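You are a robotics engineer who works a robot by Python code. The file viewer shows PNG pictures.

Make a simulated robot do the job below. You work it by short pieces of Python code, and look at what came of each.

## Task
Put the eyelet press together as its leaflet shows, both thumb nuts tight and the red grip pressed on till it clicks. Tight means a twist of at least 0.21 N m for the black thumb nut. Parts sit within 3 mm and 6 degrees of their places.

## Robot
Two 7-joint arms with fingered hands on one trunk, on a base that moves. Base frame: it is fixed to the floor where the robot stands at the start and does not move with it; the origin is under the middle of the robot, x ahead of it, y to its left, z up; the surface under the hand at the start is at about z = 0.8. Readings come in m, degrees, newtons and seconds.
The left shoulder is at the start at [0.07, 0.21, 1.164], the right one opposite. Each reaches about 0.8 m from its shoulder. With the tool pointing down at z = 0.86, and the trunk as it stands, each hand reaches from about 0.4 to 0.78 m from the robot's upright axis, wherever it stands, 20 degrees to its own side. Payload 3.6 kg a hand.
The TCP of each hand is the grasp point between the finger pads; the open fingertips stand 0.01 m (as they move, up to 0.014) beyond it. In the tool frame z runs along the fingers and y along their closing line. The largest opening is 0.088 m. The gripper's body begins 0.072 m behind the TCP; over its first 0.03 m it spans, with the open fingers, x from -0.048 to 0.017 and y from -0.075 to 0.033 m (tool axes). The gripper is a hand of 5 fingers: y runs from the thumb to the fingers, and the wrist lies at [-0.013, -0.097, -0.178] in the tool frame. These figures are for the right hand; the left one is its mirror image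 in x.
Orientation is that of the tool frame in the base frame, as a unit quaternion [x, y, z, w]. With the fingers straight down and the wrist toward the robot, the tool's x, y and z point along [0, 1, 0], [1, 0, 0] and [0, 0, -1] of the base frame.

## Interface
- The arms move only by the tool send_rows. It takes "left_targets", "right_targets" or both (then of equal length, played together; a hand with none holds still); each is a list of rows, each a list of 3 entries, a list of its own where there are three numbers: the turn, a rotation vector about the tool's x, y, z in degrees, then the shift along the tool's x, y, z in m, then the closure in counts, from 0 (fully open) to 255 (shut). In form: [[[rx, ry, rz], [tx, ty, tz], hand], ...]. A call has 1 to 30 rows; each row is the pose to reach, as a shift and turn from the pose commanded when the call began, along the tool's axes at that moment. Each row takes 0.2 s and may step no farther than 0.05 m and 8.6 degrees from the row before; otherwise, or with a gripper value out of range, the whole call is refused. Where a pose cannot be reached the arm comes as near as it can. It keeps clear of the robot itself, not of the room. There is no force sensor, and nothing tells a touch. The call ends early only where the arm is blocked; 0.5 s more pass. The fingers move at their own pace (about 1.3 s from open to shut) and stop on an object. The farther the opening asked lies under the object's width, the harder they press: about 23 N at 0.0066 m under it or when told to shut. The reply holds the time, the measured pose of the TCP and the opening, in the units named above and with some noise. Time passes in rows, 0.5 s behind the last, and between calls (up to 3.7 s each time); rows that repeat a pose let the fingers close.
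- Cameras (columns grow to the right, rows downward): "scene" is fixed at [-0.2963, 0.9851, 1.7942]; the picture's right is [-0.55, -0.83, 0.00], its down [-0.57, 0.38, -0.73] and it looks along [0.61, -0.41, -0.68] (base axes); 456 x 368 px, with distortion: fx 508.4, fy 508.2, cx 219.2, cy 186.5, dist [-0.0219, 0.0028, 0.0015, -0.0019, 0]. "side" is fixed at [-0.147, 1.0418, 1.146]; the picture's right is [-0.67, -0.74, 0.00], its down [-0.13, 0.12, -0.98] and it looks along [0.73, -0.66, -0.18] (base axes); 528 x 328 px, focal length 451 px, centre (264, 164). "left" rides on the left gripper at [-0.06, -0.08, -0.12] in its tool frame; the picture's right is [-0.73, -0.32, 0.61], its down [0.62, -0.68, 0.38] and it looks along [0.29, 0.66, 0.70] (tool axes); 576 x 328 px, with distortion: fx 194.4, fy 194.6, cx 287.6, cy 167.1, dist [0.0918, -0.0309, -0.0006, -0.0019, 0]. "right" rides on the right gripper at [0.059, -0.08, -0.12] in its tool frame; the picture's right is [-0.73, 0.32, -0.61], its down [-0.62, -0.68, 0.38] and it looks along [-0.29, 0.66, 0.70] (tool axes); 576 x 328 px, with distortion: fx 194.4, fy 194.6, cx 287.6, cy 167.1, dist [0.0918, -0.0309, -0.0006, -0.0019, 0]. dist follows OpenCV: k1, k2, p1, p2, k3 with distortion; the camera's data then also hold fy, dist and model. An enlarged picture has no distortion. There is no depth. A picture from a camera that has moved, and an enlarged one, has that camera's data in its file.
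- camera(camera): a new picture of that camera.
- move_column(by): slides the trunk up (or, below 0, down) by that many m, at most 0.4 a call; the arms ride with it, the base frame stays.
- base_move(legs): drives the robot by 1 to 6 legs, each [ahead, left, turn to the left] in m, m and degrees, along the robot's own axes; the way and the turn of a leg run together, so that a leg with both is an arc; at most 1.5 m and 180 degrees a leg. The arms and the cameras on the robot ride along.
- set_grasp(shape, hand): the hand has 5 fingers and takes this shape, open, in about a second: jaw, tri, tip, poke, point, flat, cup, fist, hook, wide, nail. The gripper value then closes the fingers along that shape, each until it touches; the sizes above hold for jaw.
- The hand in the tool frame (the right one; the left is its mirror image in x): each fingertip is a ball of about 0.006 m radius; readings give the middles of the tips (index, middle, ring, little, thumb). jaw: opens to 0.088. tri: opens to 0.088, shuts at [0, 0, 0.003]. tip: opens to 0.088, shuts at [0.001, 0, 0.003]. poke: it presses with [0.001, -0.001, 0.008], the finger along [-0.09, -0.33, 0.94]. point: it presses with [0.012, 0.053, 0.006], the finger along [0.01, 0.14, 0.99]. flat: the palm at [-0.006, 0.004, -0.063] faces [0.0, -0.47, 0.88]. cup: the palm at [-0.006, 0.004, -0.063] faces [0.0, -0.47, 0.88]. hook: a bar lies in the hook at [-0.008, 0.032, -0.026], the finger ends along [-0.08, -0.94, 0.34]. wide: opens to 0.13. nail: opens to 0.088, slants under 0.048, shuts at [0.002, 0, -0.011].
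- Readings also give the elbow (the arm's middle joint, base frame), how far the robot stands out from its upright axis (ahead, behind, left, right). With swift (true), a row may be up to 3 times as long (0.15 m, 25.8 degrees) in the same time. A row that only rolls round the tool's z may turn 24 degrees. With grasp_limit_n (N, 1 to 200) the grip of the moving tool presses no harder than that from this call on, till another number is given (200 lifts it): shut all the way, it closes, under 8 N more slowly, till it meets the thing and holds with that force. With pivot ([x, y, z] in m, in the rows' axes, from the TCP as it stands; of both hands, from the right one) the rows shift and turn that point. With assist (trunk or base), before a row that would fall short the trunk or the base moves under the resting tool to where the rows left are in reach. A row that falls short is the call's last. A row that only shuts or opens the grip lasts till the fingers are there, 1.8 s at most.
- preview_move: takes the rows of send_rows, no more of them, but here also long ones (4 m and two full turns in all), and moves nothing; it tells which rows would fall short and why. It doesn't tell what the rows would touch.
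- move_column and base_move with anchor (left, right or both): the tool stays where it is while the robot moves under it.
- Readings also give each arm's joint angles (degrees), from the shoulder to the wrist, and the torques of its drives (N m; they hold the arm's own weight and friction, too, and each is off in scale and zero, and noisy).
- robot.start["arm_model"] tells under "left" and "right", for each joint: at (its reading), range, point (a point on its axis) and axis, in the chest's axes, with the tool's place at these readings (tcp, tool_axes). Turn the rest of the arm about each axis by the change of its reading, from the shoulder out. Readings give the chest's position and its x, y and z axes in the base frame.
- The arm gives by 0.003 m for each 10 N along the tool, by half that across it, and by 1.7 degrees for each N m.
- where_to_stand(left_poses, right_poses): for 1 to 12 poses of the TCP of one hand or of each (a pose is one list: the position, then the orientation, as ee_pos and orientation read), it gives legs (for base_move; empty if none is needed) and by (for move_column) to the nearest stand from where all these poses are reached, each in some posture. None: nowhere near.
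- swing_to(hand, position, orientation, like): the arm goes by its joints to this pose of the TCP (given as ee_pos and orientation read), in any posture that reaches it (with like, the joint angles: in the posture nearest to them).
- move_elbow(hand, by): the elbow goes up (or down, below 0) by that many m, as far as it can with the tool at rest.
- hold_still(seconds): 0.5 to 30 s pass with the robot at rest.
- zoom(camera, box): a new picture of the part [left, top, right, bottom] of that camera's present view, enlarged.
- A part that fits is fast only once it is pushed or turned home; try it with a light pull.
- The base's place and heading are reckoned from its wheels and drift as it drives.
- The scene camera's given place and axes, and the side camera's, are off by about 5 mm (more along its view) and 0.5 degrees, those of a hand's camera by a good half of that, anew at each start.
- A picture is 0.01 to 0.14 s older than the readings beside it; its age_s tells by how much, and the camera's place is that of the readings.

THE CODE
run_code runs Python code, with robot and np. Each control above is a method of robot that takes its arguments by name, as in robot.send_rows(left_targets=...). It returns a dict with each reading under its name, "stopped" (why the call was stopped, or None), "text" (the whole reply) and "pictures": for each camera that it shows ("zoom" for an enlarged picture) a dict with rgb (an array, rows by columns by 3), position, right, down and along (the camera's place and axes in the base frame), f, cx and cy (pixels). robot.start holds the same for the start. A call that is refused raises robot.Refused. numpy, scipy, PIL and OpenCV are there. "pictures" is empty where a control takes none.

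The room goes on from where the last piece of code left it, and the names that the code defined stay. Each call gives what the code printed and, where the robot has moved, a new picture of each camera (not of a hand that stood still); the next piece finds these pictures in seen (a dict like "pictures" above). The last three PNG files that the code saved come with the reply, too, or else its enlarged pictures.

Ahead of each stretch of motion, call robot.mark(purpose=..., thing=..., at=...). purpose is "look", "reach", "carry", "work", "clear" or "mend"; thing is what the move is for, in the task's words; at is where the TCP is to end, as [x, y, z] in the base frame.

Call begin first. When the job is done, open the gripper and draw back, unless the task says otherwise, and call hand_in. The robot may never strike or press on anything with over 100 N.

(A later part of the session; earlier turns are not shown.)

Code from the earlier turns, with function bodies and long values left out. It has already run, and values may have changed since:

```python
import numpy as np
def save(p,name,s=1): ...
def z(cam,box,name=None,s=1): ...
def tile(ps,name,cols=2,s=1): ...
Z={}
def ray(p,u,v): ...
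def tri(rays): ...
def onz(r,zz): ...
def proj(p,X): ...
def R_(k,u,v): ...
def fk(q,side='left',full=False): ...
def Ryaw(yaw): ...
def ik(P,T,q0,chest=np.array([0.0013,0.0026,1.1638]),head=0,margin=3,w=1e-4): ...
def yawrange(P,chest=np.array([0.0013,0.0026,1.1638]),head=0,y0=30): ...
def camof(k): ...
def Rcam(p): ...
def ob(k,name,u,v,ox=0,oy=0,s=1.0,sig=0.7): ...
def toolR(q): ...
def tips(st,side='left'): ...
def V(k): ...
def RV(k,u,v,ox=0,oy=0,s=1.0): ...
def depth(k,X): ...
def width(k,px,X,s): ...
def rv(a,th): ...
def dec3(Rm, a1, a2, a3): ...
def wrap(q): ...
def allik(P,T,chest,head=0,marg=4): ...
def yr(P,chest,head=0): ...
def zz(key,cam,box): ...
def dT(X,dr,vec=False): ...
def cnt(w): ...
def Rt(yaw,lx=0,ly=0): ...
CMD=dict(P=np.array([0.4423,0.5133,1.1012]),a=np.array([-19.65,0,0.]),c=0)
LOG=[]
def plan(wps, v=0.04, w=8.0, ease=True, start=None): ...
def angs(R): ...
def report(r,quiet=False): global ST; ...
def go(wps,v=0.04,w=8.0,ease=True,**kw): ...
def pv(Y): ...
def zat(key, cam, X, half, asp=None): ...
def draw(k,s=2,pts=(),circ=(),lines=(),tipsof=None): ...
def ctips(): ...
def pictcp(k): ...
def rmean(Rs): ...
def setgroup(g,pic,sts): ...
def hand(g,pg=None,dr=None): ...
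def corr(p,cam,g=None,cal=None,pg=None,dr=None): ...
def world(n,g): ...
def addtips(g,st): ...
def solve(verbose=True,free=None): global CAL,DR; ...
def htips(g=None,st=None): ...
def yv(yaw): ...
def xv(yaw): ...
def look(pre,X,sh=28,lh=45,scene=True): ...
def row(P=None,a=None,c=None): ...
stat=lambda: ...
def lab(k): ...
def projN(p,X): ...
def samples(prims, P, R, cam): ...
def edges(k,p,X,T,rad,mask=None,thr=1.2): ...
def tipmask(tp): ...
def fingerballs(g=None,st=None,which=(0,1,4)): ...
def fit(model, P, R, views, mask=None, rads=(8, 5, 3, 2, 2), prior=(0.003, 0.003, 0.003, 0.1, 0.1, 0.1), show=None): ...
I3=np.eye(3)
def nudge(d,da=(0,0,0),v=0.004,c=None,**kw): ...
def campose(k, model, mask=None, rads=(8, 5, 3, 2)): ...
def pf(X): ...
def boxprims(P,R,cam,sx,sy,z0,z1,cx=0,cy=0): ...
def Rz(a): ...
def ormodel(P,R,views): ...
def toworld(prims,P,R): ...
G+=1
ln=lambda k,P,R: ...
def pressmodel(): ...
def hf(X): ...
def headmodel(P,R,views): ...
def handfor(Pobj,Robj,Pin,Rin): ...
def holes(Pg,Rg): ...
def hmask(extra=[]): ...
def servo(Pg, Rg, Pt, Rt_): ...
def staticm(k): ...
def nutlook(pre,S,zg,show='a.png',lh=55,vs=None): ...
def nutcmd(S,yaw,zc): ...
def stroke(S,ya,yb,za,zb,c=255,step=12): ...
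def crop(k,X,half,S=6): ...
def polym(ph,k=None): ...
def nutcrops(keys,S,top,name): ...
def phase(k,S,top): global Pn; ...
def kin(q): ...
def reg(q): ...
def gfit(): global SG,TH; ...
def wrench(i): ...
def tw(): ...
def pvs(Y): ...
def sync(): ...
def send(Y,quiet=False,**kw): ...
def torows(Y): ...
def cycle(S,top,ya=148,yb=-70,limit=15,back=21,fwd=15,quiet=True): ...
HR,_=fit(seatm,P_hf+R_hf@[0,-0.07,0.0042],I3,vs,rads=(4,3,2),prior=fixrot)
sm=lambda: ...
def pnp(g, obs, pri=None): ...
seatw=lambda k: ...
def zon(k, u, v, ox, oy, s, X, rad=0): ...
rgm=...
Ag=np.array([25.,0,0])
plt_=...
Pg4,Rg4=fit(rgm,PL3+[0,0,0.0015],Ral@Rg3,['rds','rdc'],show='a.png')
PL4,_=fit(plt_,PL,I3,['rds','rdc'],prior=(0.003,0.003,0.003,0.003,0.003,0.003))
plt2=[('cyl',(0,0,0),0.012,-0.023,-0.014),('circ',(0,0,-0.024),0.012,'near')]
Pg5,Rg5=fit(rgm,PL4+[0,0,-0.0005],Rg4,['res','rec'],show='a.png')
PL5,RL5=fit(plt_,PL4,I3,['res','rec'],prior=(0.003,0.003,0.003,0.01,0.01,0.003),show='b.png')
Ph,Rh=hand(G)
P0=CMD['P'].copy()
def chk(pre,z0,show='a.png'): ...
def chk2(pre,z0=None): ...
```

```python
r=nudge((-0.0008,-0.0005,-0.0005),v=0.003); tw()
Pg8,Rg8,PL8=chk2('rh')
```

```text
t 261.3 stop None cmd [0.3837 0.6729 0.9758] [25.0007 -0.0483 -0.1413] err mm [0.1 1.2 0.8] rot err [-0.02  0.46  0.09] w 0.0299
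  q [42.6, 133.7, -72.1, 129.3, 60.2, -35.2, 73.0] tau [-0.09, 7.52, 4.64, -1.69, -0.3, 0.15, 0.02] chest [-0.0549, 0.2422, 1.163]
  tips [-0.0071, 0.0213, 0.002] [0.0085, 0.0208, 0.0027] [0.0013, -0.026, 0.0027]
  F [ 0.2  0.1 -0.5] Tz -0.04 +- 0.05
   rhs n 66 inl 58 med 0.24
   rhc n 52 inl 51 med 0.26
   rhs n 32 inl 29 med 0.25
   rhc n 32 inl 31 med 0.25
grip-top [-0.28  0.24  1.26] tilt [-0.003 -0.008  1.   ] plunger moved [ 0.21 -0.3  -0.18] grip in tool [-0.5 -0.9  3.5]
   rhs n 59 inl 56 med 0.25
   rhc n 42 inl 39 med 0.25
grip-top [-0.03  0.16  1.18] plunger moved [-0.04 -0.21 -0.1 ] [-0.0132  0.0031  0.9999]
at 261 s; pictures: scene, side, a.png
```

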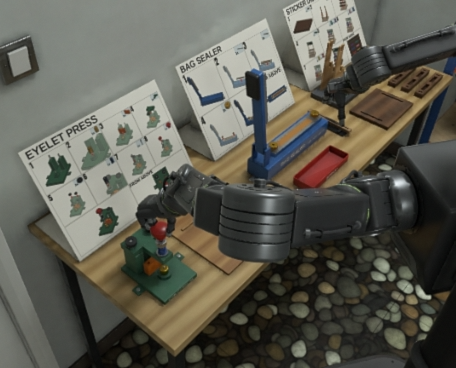

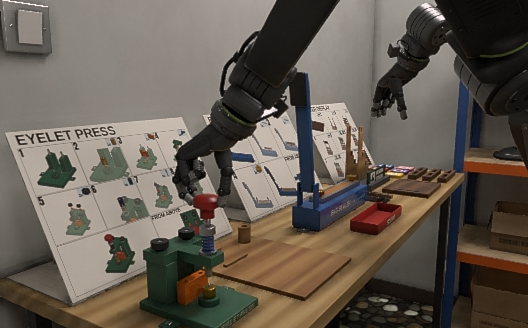

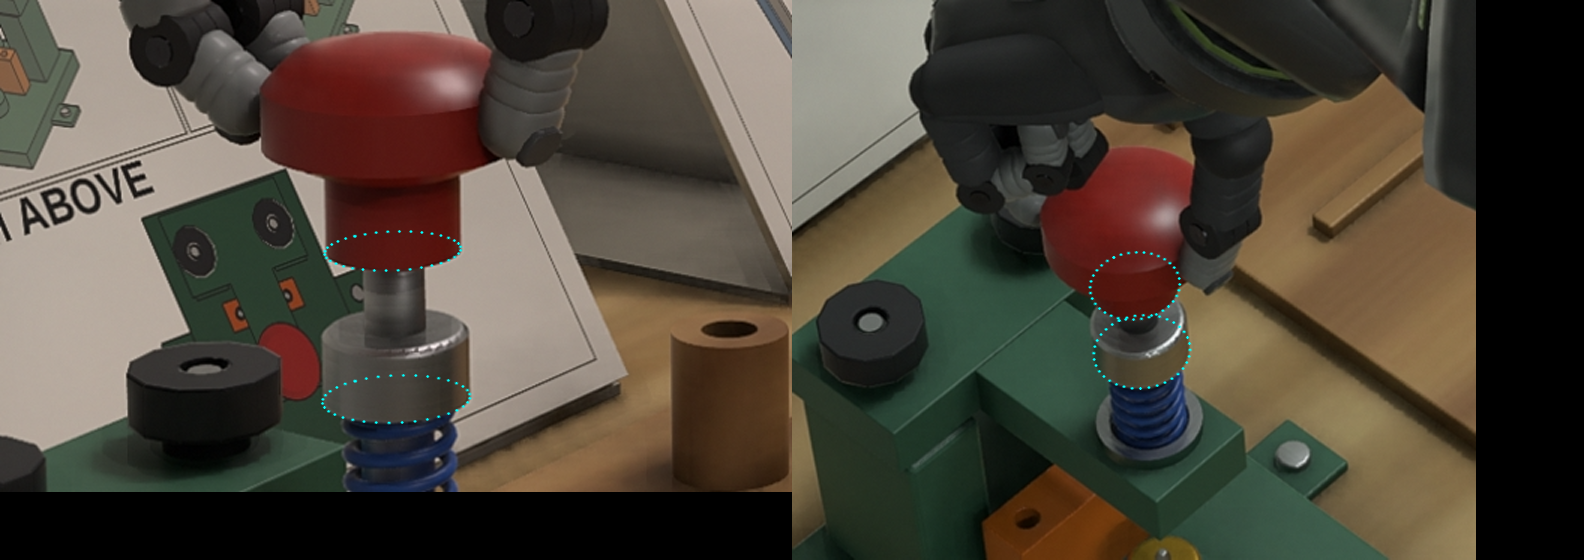

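```python
robot.mark(purpose="work",thing="red grip",at=[float(CMD['P'][0]),float(CMD['P'][1]),0.958])
r=nudge((0,0,-0.005),v=0.002); tw()
w_,s_=wrench(len(LOG)-1)
if w_[2]>-3.5 and not r['stopped']:
    r=nudge((0,0,-0.008),v=0.003); tw()
Pg9,Rg9,PL9=chk('ri',None)
```

```text
t 262.3 stop None cmd [0.3837 0.6729 0.9708] [25.0007 -0.0483 -0.1413] err mm [-1.7  1.1  2.4] rot err [-0.08  0.36 -0.  ] w 0.03
  q [43.1, 133.1, -73.1, 129.3, 58.7, -35.2, 73.9] tau [0.07, 7.32, 4.63, -1.7, -0.38, 0.19, 0.06] chest [-0.0549, 0.2422, 1.163]
  tips [-0.008, 0.0214, 0.0032] [0.0076, 0.0205, 0.0038] [0.0009, -0.0269, 0.0019]
  F [ 1.2  0.7 -1.4] Tz -0.01 +- 0.05
t 263.1 stop None cmd [0.3837 0.6729 0.9628] [25.0007 -0.0483 -0.1413] err mm [0.4 0.5 1.6] rot err [0.07 0.4  0.09] w 0.03
  q [43.6, 131.9, -74.3, 129.0, 56.5, -35.5, 75.3] tau [-0.46, 6.66, 3.57, -1.19, -0.19, -0.01, 0.01] chest [-0.0552, 0.242, 1.163]
  tips [-0.008, 0.0214, 0.0032] [0.0076, 0.0205, 0.0038] [0.0009, -0.0269, 0.0019]
  F [ 0.4  0.4 -4.2] Tz -0.02 +- 0.05
   ris n 65 inl 56 med 0.27
   ric n 53 inl 42 med 0.44
   ris n 32 inl 31 med 0.26
   ric n 31 inl 30 med 0.26
grip-top [  0.11   0.24 -11.01] tilt [ 0.005 -0.008  1.   ] plunger moved [ 0.06 -0.58 -0.16] grip in tool [-1.1 -1.2  4.3]
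at 263 s; pictures: scene, left, side, a.png
```

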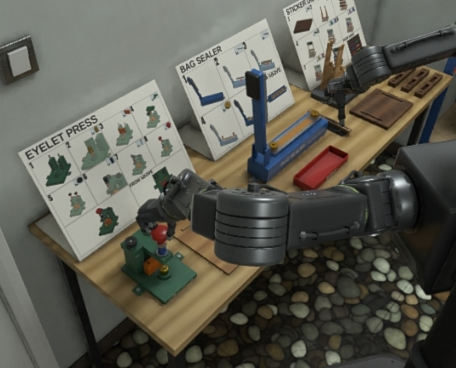

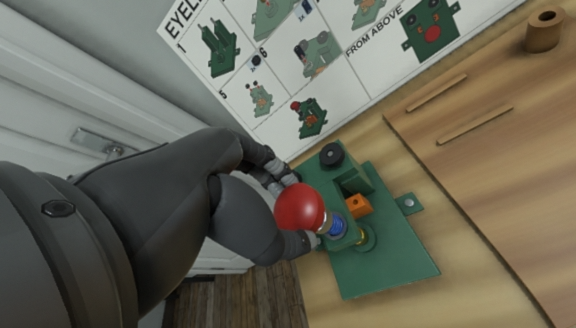

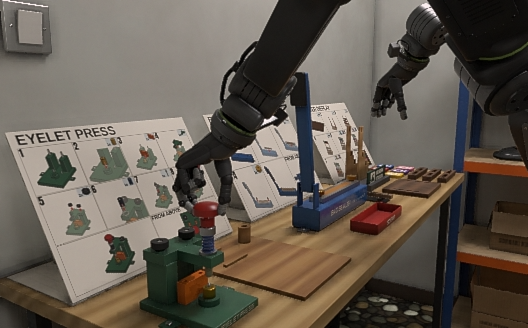

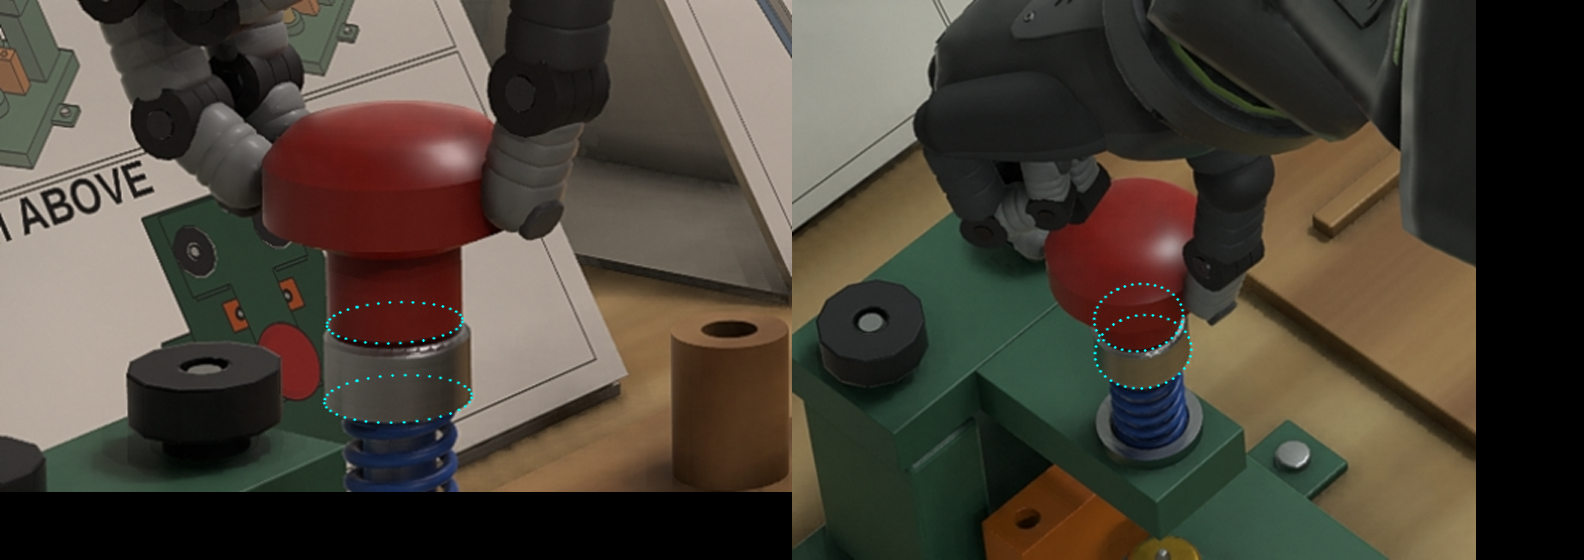

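```python
r=nudge((0,0,-0.006),v=0.003); tw()
Pg10,Rg10,PL10=chk('rj',None)
tile([crop(k,PL4+[0,0,-0.012],70,4) for k in ['ris','rjs']],'b.png',2)
```

```text
t 263.9 stop None cmd [0.3837 0.6729 0.9568] [25.0007 -0.0483 -0.1413] err mm [0.1 0.8 5.9] rot err [-0.18  0.42  0.09] w 0.0301
  q [43.8, 131.3, -74.8, 128.7, 55.7, -35.6, 75.8] tau [-2.92, 4.16, 1.19, 0.02, 0.35, -0.21, -0.04] chest [-0.0568, 0.2406, 1.1634]
  tips [-0.0074, 0.0209, 0.0025] [0.0081, 0.0201, 0.0018] [0.001, -0.0254, 0.0019]
  F [  0.4  -0.4 -12.5] Tz -0.0 +- 0.05
   rjs n 62 inl 61 med 0.26
   rjc n 55 inl 52 med 0.26
   rjs n 32 inl 31 med 0.24
   rjc n 32 inl 31 med 0.26
grip-top [  0.39  -0.22 -11.98] tilt [-0.007 -0.001  1.   ] plunger moved [ 0.08 -0.63 -0.19] grip in tool [-1.8 -1.2  3.1]
at 264 s; pictures: scene, side, a.png, b.png
```

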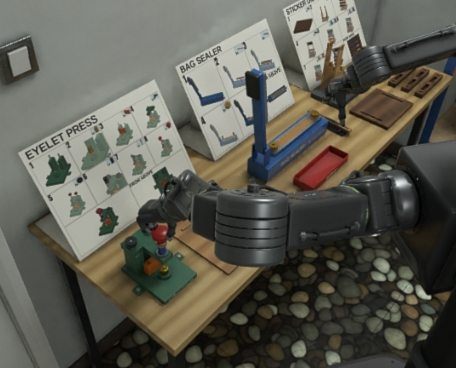

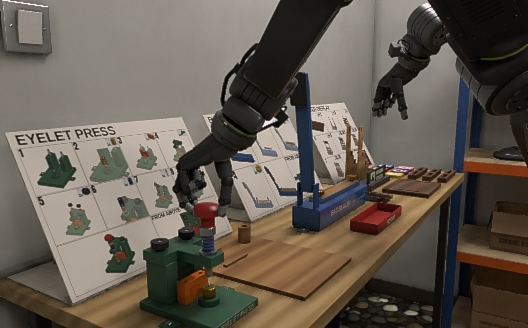

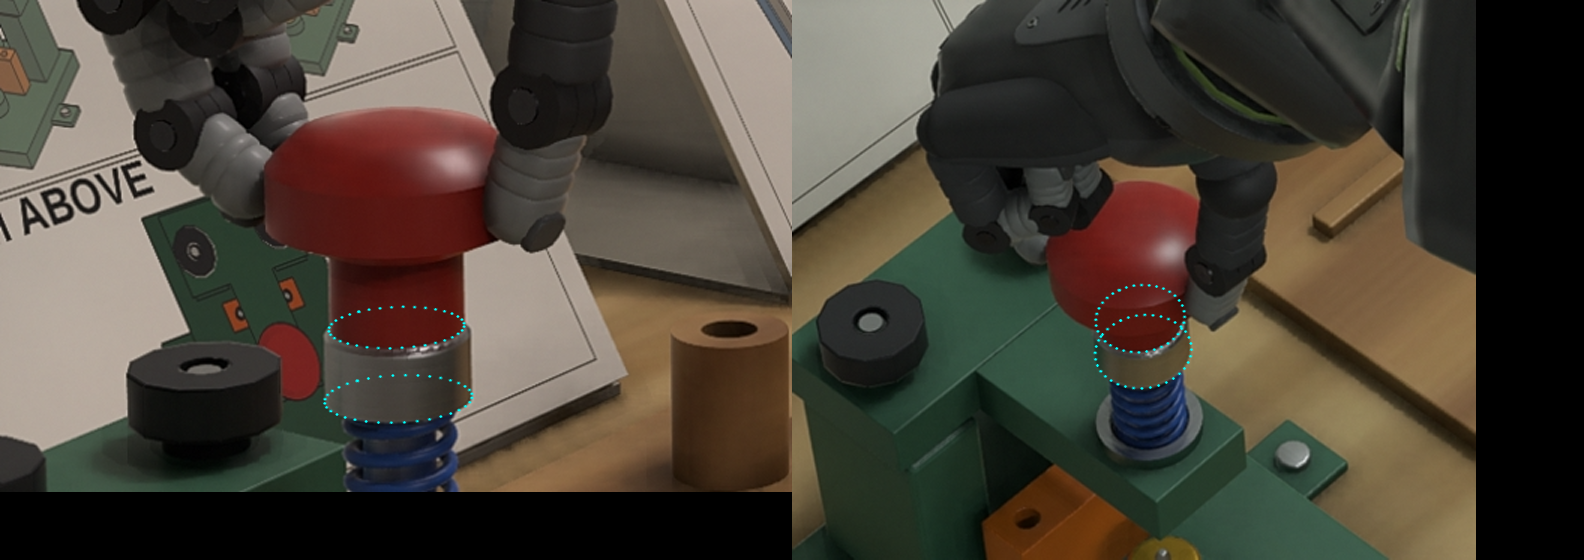

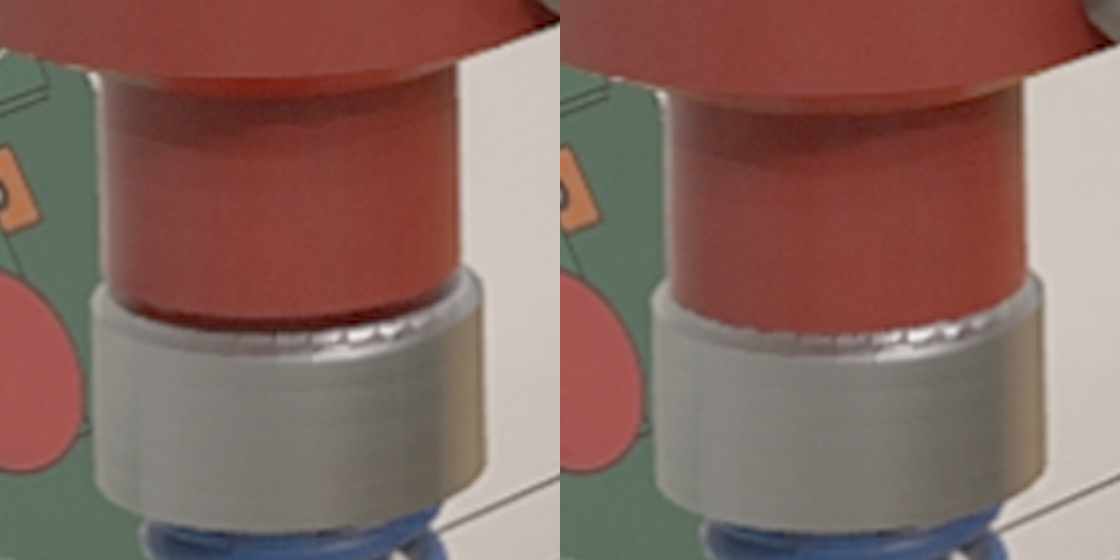

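```python
r=nudge((0,0,-0.004),v=0.004); tw()
Pg11,Rg11,PL11=chk('rk',None,show='c.png')
r=go([(np.r_[CMD['P'][:2],0.9645],CMD['a'],255)],v=0.004,ease=False); tw()
look('rl',HR+[0,0,0.045],sh=27,lh=55)
tile([crop(k,PL4+[0,0,-0.018],90,3) for k in ['rjs','rks','rls']],'b.png',3)
a,Ra=fit(rgm,Pg10+[0,0,0.002],I3,['rls','rlc'],rads=(14,9,5,3,2,2)); b,_=fit(plt2,PL10+[0,0,0.002],I3,['rls','rlc'],rads=(14,9,5,3,2,2),prior=(0.003,0.003,0.003,0.003,0.003,0.003),show='a.png')
print('grip-top',np.round((a-b)*1000,2),'tilt',np.round(Ra[:,2],3),'plunger moved',np.round((b-PL4)*1000,2))
```

```text
t 264.5 stop None cmd [0.3837 0.6729 0.9528] [25.0007 -0.0483 -0.1413] err mm [ 0.6 -0.1  9.5] rot err [-0.28  0.48  0.09] w 0.0305
  q [44.0, 131.1, -75.1, 128.6, 55.1, -35.5, 76.2] tau [-3.84, 1.97, -2.06, 1.9, 0.87, -0.47, -0.1] chest [-0.0579, 0.2402, 1.1644]
  tips [-0.0074, 0.0209, 0.0025] [0.0081, 0.0201, 0.0018] [0.001, -0.0254, 0.0019]
  F [ -0.6  -2.  -21.2] Tz -0.0 +- 0.05
   rks n 59 inl 59 med 0.24
   rkc n 54 inl 53 med 0.25
   rks n 32 inl 32 med 0.23
   rkc n 32 inl 32 med 0.25
grip-top [  0.37  -0.24 -12.02] tilt [-0.009 -0.003  1.   ] plunger moved [-0.03 -0.72 -0.23] grip in tool [-1.2 -1.2  2.6]
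t 265.5 stop None cmd [0.3837 0.6729 0.9645] [25.0007 -0.0483 -0.1413] err mm [ 0.7  0.6 -0.1] rot err [0.07 0.4  0.09] w 0.0303
  q [43.6, 132.1, -74.3, 129.3, 56.5, -35.6, 75.4] tau [0.41, 8.73, 5.35, -1.41, -0.4, 0.12, 0.1] chest [-0.055, 0.242, 1.1626]
  tips [-0.0074, 0.0209, 0.0025] [0.0081, 0.0201, 0.0018] [0.001, -0.0254, 0.0019]
  F [-0.9 -0.8  3.1] Tz 0.05 +- 0.05
   rls n 63 inl 61 med 0.25
   rlc n 54 inl 50 med 0.26
   rls n 32 inl 31 med 0.21
   rlc n 32 inl 29 med 0.27
grip-top [  0.35  -0.23 -12.07] tilt [-0.002 -0.009  1.   ] plunger moved [-0.39 -0.69  0.21]
at 266 s; pictures: scene, side, c.png, b.png, a.png
```

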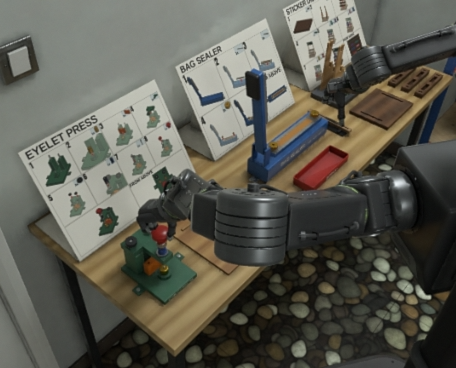

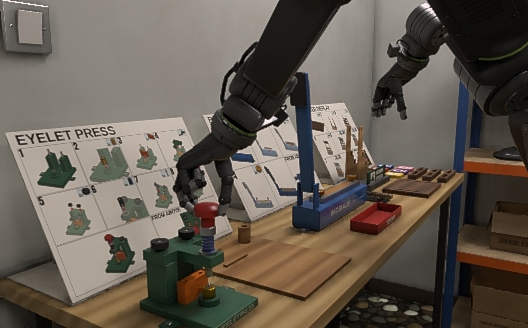

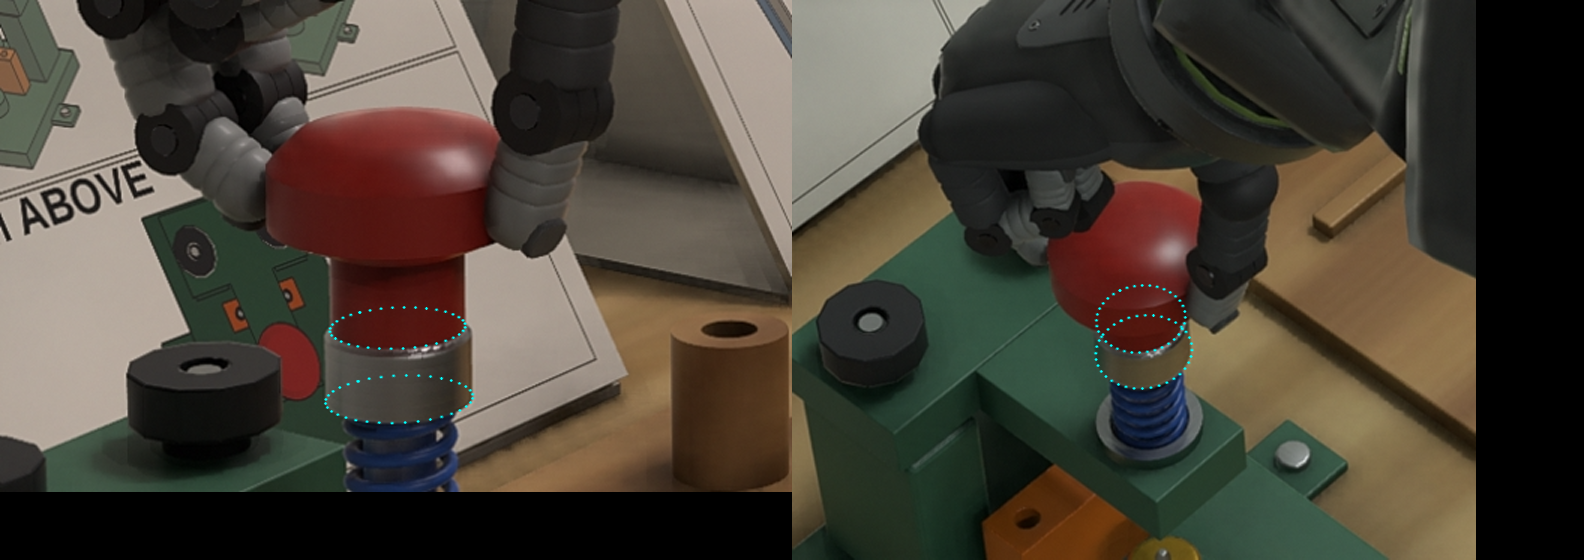

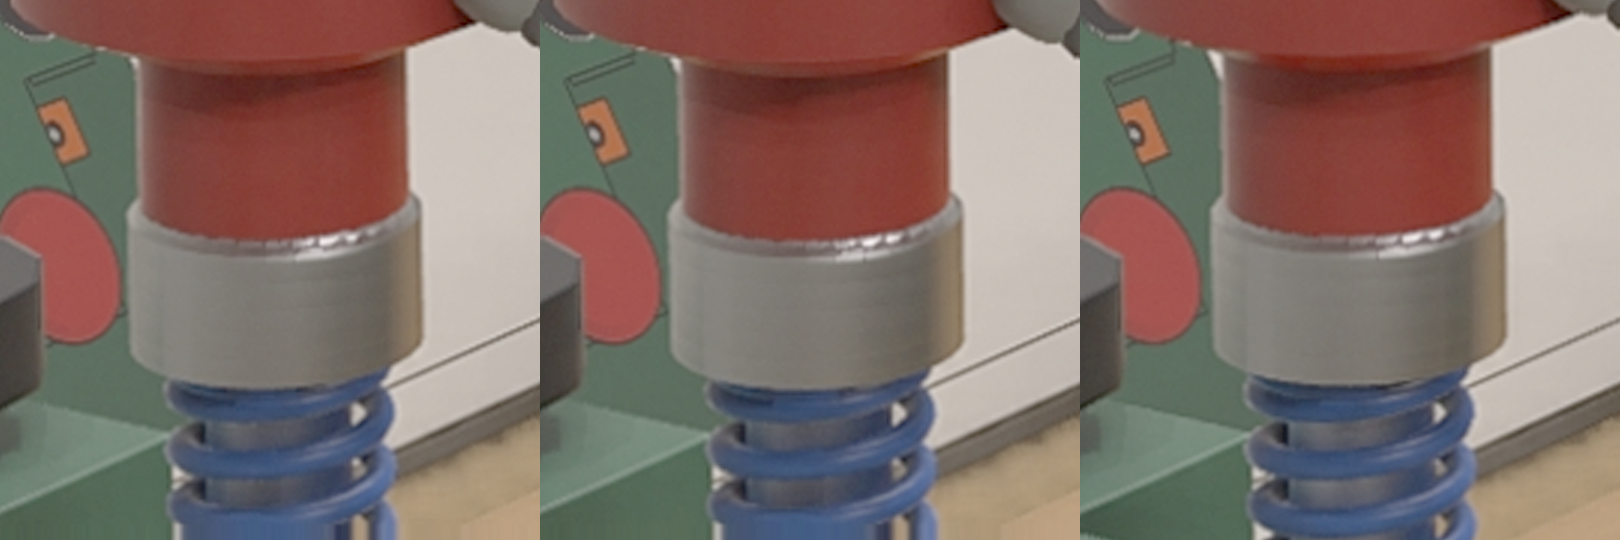

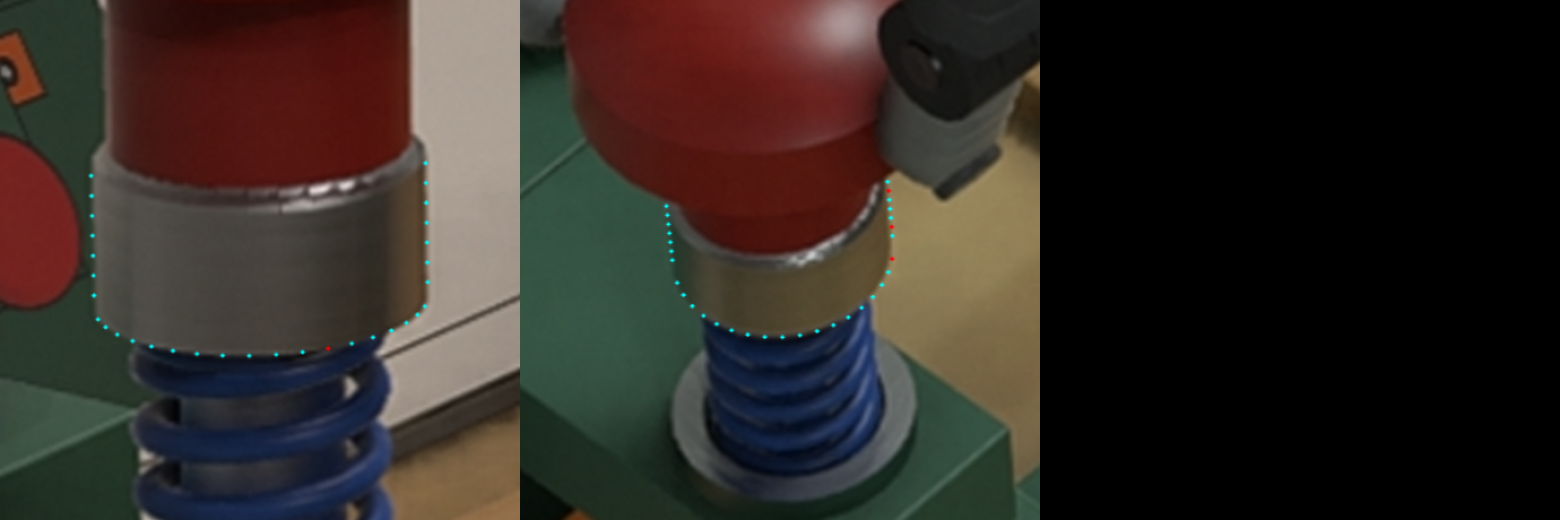

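```python
r=nudge((0.0003,0.0003,0.002),v=0.004); tw()
look('rm',HR+[0,0,0.045],sh=27,lh=55)
tile([crop(k,PL4+[0,0,-0.018],90,3) for k in ['rks','rls','rms']],'b.png',3)
a,Ra=fit(rgm,Pg10+[0,0,0.002],I3,['rms','rmc'],rads=(14,9,5,3,2,2)); b,_=fit(plt2,PL10+[0,0,0.002],I3,['rms','rmc'],rads=(14,9,5,3,2,2),prior=(0.003,0.003,0.003,0.003,0.003,0.003))
print('grip-top',np.round((a-b)*1000,2),'tilt',np.round(Ra[:,2],3),'plunger moved',np.round((b-PL4)*1000,2))
```

```text
t 266.2 stop None cmd [0.384  0.6732 0.9665] [25.0007 -0.0483 -0.1413] err mm [-0.7  0.6  0.5] rot err [-0.02  0.46  0.19] w 0.0303
  q [43.4, 132.4, -73.9, 129.3, 57.3, -35.4, 74.9] tau [-0.42, 8.57, 5.34, -1.92, -0.3, 0.23, 0.02] chest [-0.055, 0.2419, 1.1628]
  tips [-0.0074, 0.0209, 0.0025] [0.0081, 0.0201, 0.0018] [0.001, -0.0254, 0.0019]
  F [-0.6 -0.2  2.2] Tz -0.07 +- 0.05
   rms n 63 inl 62 med 0.24
   rmc n 55 inl 48 med 0.28
   rms n 32 inl 32 med 0.26
   rmc n 32 inl 27 med 0.48
grip-top [  0.22  -0.12 -12.01] tilt [-0.003 -0.009  1.   ] plunger moved [-0.5  -0.75  2.9 ]
at 266 s; pictures: scene, side, b.png
```

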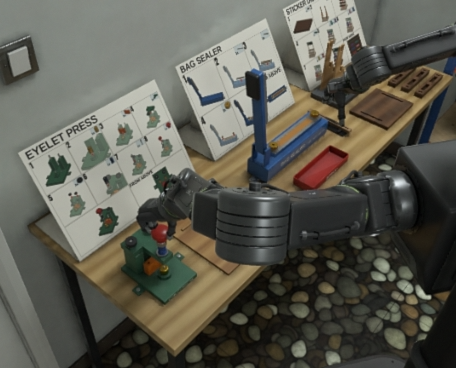

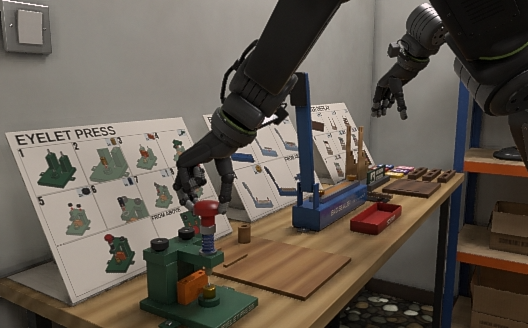

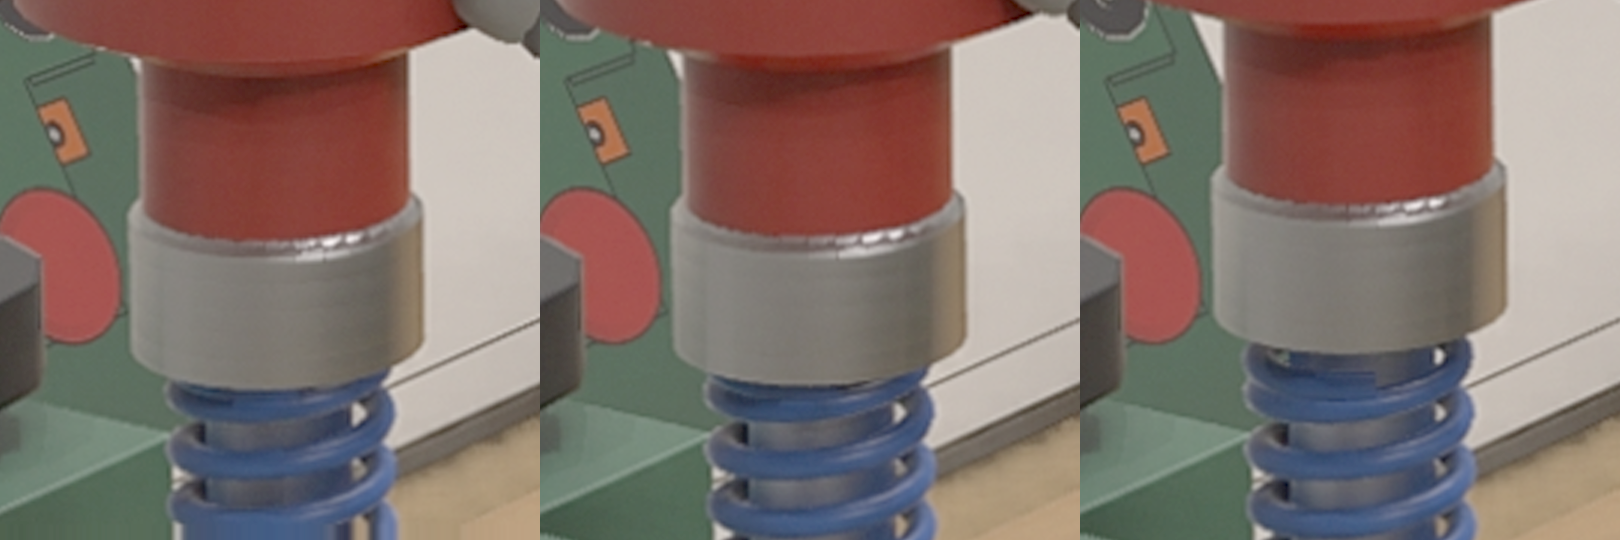

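```python
r=nudge((0,0,-0.0038),v=0.004); tw()
P0=CMD['P'].copy(); Pf=P0+[0.005,-0.04,0.11]
robot.mark(purpose="clear",thing="red grip",at=[float(x) for x in Pf])
Y=plan([(P0+[0,0,0.035],Ag,cnt(0.062)),(Pf,Ag,cnt(0.07))],0.03,6,True,dict(P=P0,a=CMD['a'],c=cnt(0.06))); print(pvs(Y)[:200])
r=send([row(c=cnt(0.06))],grasp_limit_n=200)
r=send(Y); tw()
look('fa',HR+[0.02,0,-0.005],sh=72,lh=70)
zat('fb','side',HR+[0,0,0.03],32)
zat('fc','scene',HR+[0.02,0,-0.02],55)
a,Ra=fit(rgm,Pg10,I3,['fb','fac'],rads=(14,9,5,3,2,2)); b,_=fit(plt2,PL10,I3,['fb','fac'],rads=(14,9,5,3,2,2),prior=(0.003,0.003,0.003,0.003,0.003,0.003))
print('grip-top',np.round((a-b)*1000,2),'tilt',np.round(Ra[:,2],3),'plunger top - HR',np.round((b-HR)*1000,2))
tile([Z[k] for k in ['fas','fb','fc','fal']],'a.png',2,1.6)
```

```text
t 266.9 stop None cmd [0.384  0.6732 0.9627] [25.0007 -0.0483 -0.1413] err mm [-0.9 -1.3  1.6] rot err [-0.02  0.46  0.09] w 0.0303
  q [43.7, 132.0, -74.6, 129.3, 56.0, -35.5, 75.7] tau [-0.22, 7.18, 4.42, -0.97, -0.23, 0.05, 0.04] chest [-0.0552, 0.2418, 1.1628]
  tips [-0.0074, 0.0209, 0.0025] [0.0081, 0.0201, 0.0018] [0.001, -0.0254, 0.0019]
  F [-0.3 -0.8 -0.8] Tz 0.01 +- 0.05
every row is in reach
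t 268.7 stop None cmd [0.384  0.6732 0.9627] [25.0007 -0.0483 -0.1413] err mm [-0.5 -0.8  0.3] rot err [-0.02  0.46  0.09] w 0.0589
  q [43.7, 131.8, -74.5, 129.2, 56.0, -35.6, 75.7] tau [-0.34, 8.01, 4.73, -1.27, -0.27, 0.09, 0.02] chest [-0.0551, 0.2418, 1.1628]
  tips [-0.0069, 0.0349, 0.0029] [0.0068, 0.0359, 0.0026] [-0.0002, -0.0368, 0.0021]
t 270.4 stop None cmd [0.389  0.6332 1.0727] [25.  0.  0.] err mm [-1.5 -1.   0.6] rot err [-0.07  0.32  0.09] w 0.0694
  q [49.3, 136.9, -53.4, 131.7, 82.5, -52.9, 60.5] tau [-0.52, 6.12, 4.98, -2.87, -0.27, 0.22, -0.01] chest [-0.0558, 0.241, 1.163]
  tips [-0.0074, 0.0403, 0.0031] [0.0071, 0.0415, 0.0028] [0.0, -0.0417, 0.002]
  F [-0.4 -0.   0.2] Tz -0.09 +- 0.05
   fb n 75 inl 74 med 0.25
   fac n 64 inl 60 med 0.26
   fb n 32 inl 31 med 0.22
   fac n 32 inl 32 med 0.27
grip-top [  0.36  -0.11 -11.94] tilt [-0.008  0.001  1.   ] plunger top - HR [-0.79  0.07 49.98]
at 270 s; pictures: scene, left, side, a.png
```

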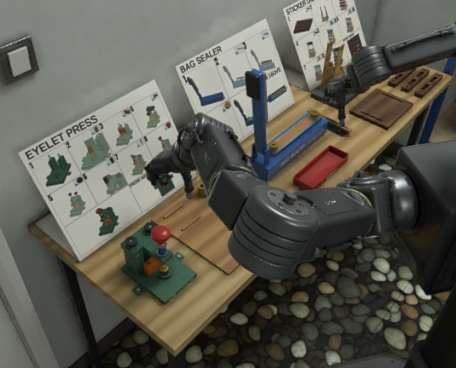

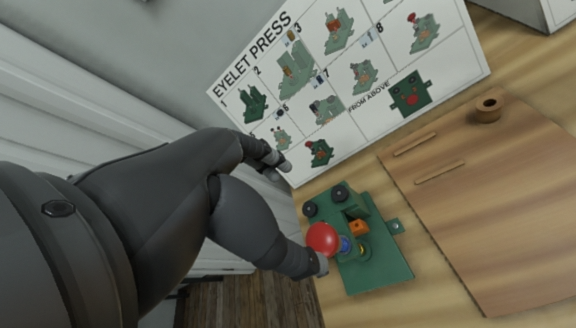

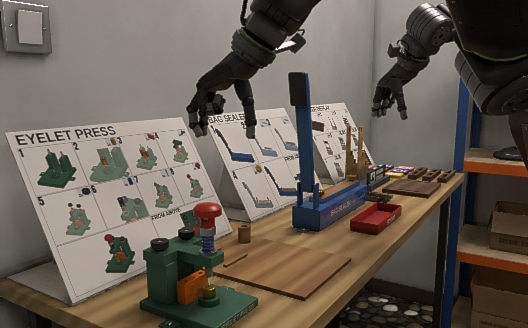

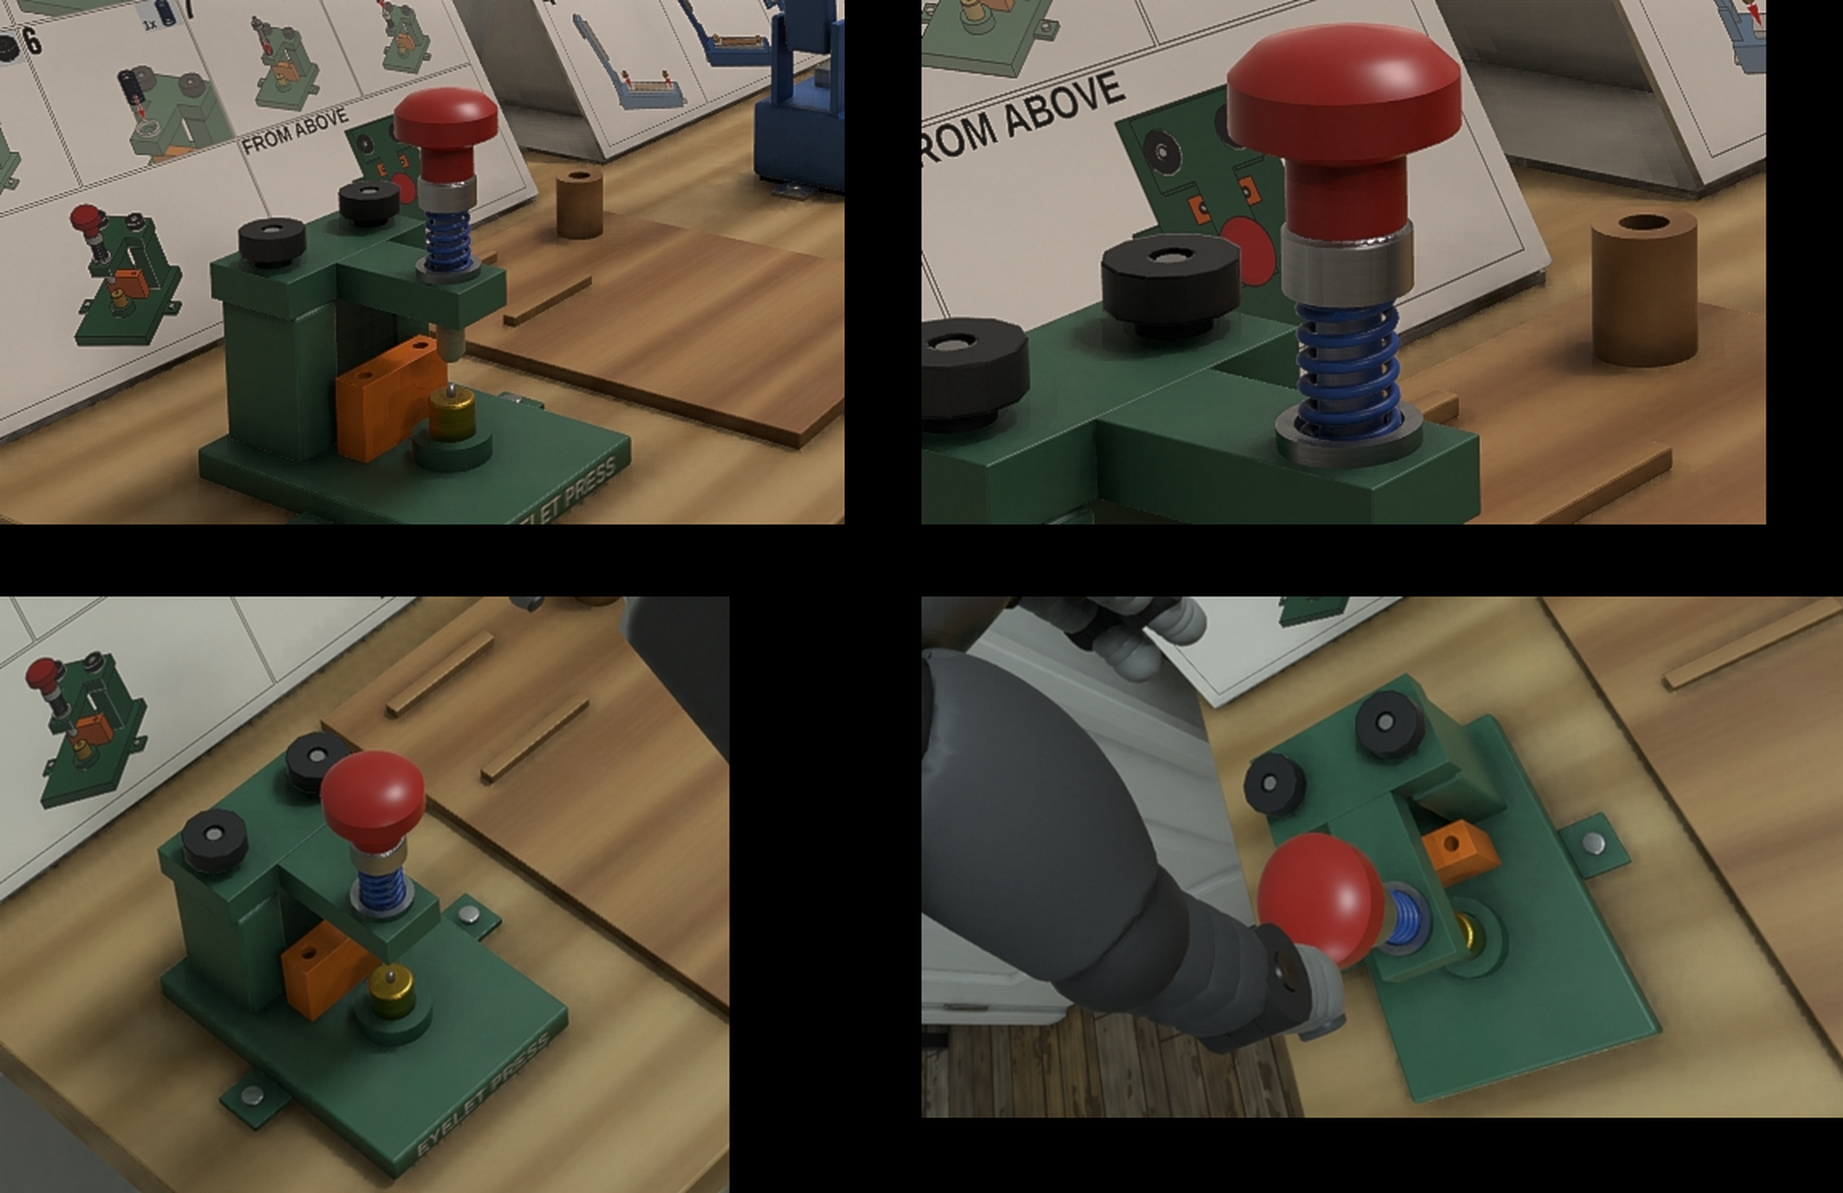

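Request:
hand_in()

```text
Handed in.
```

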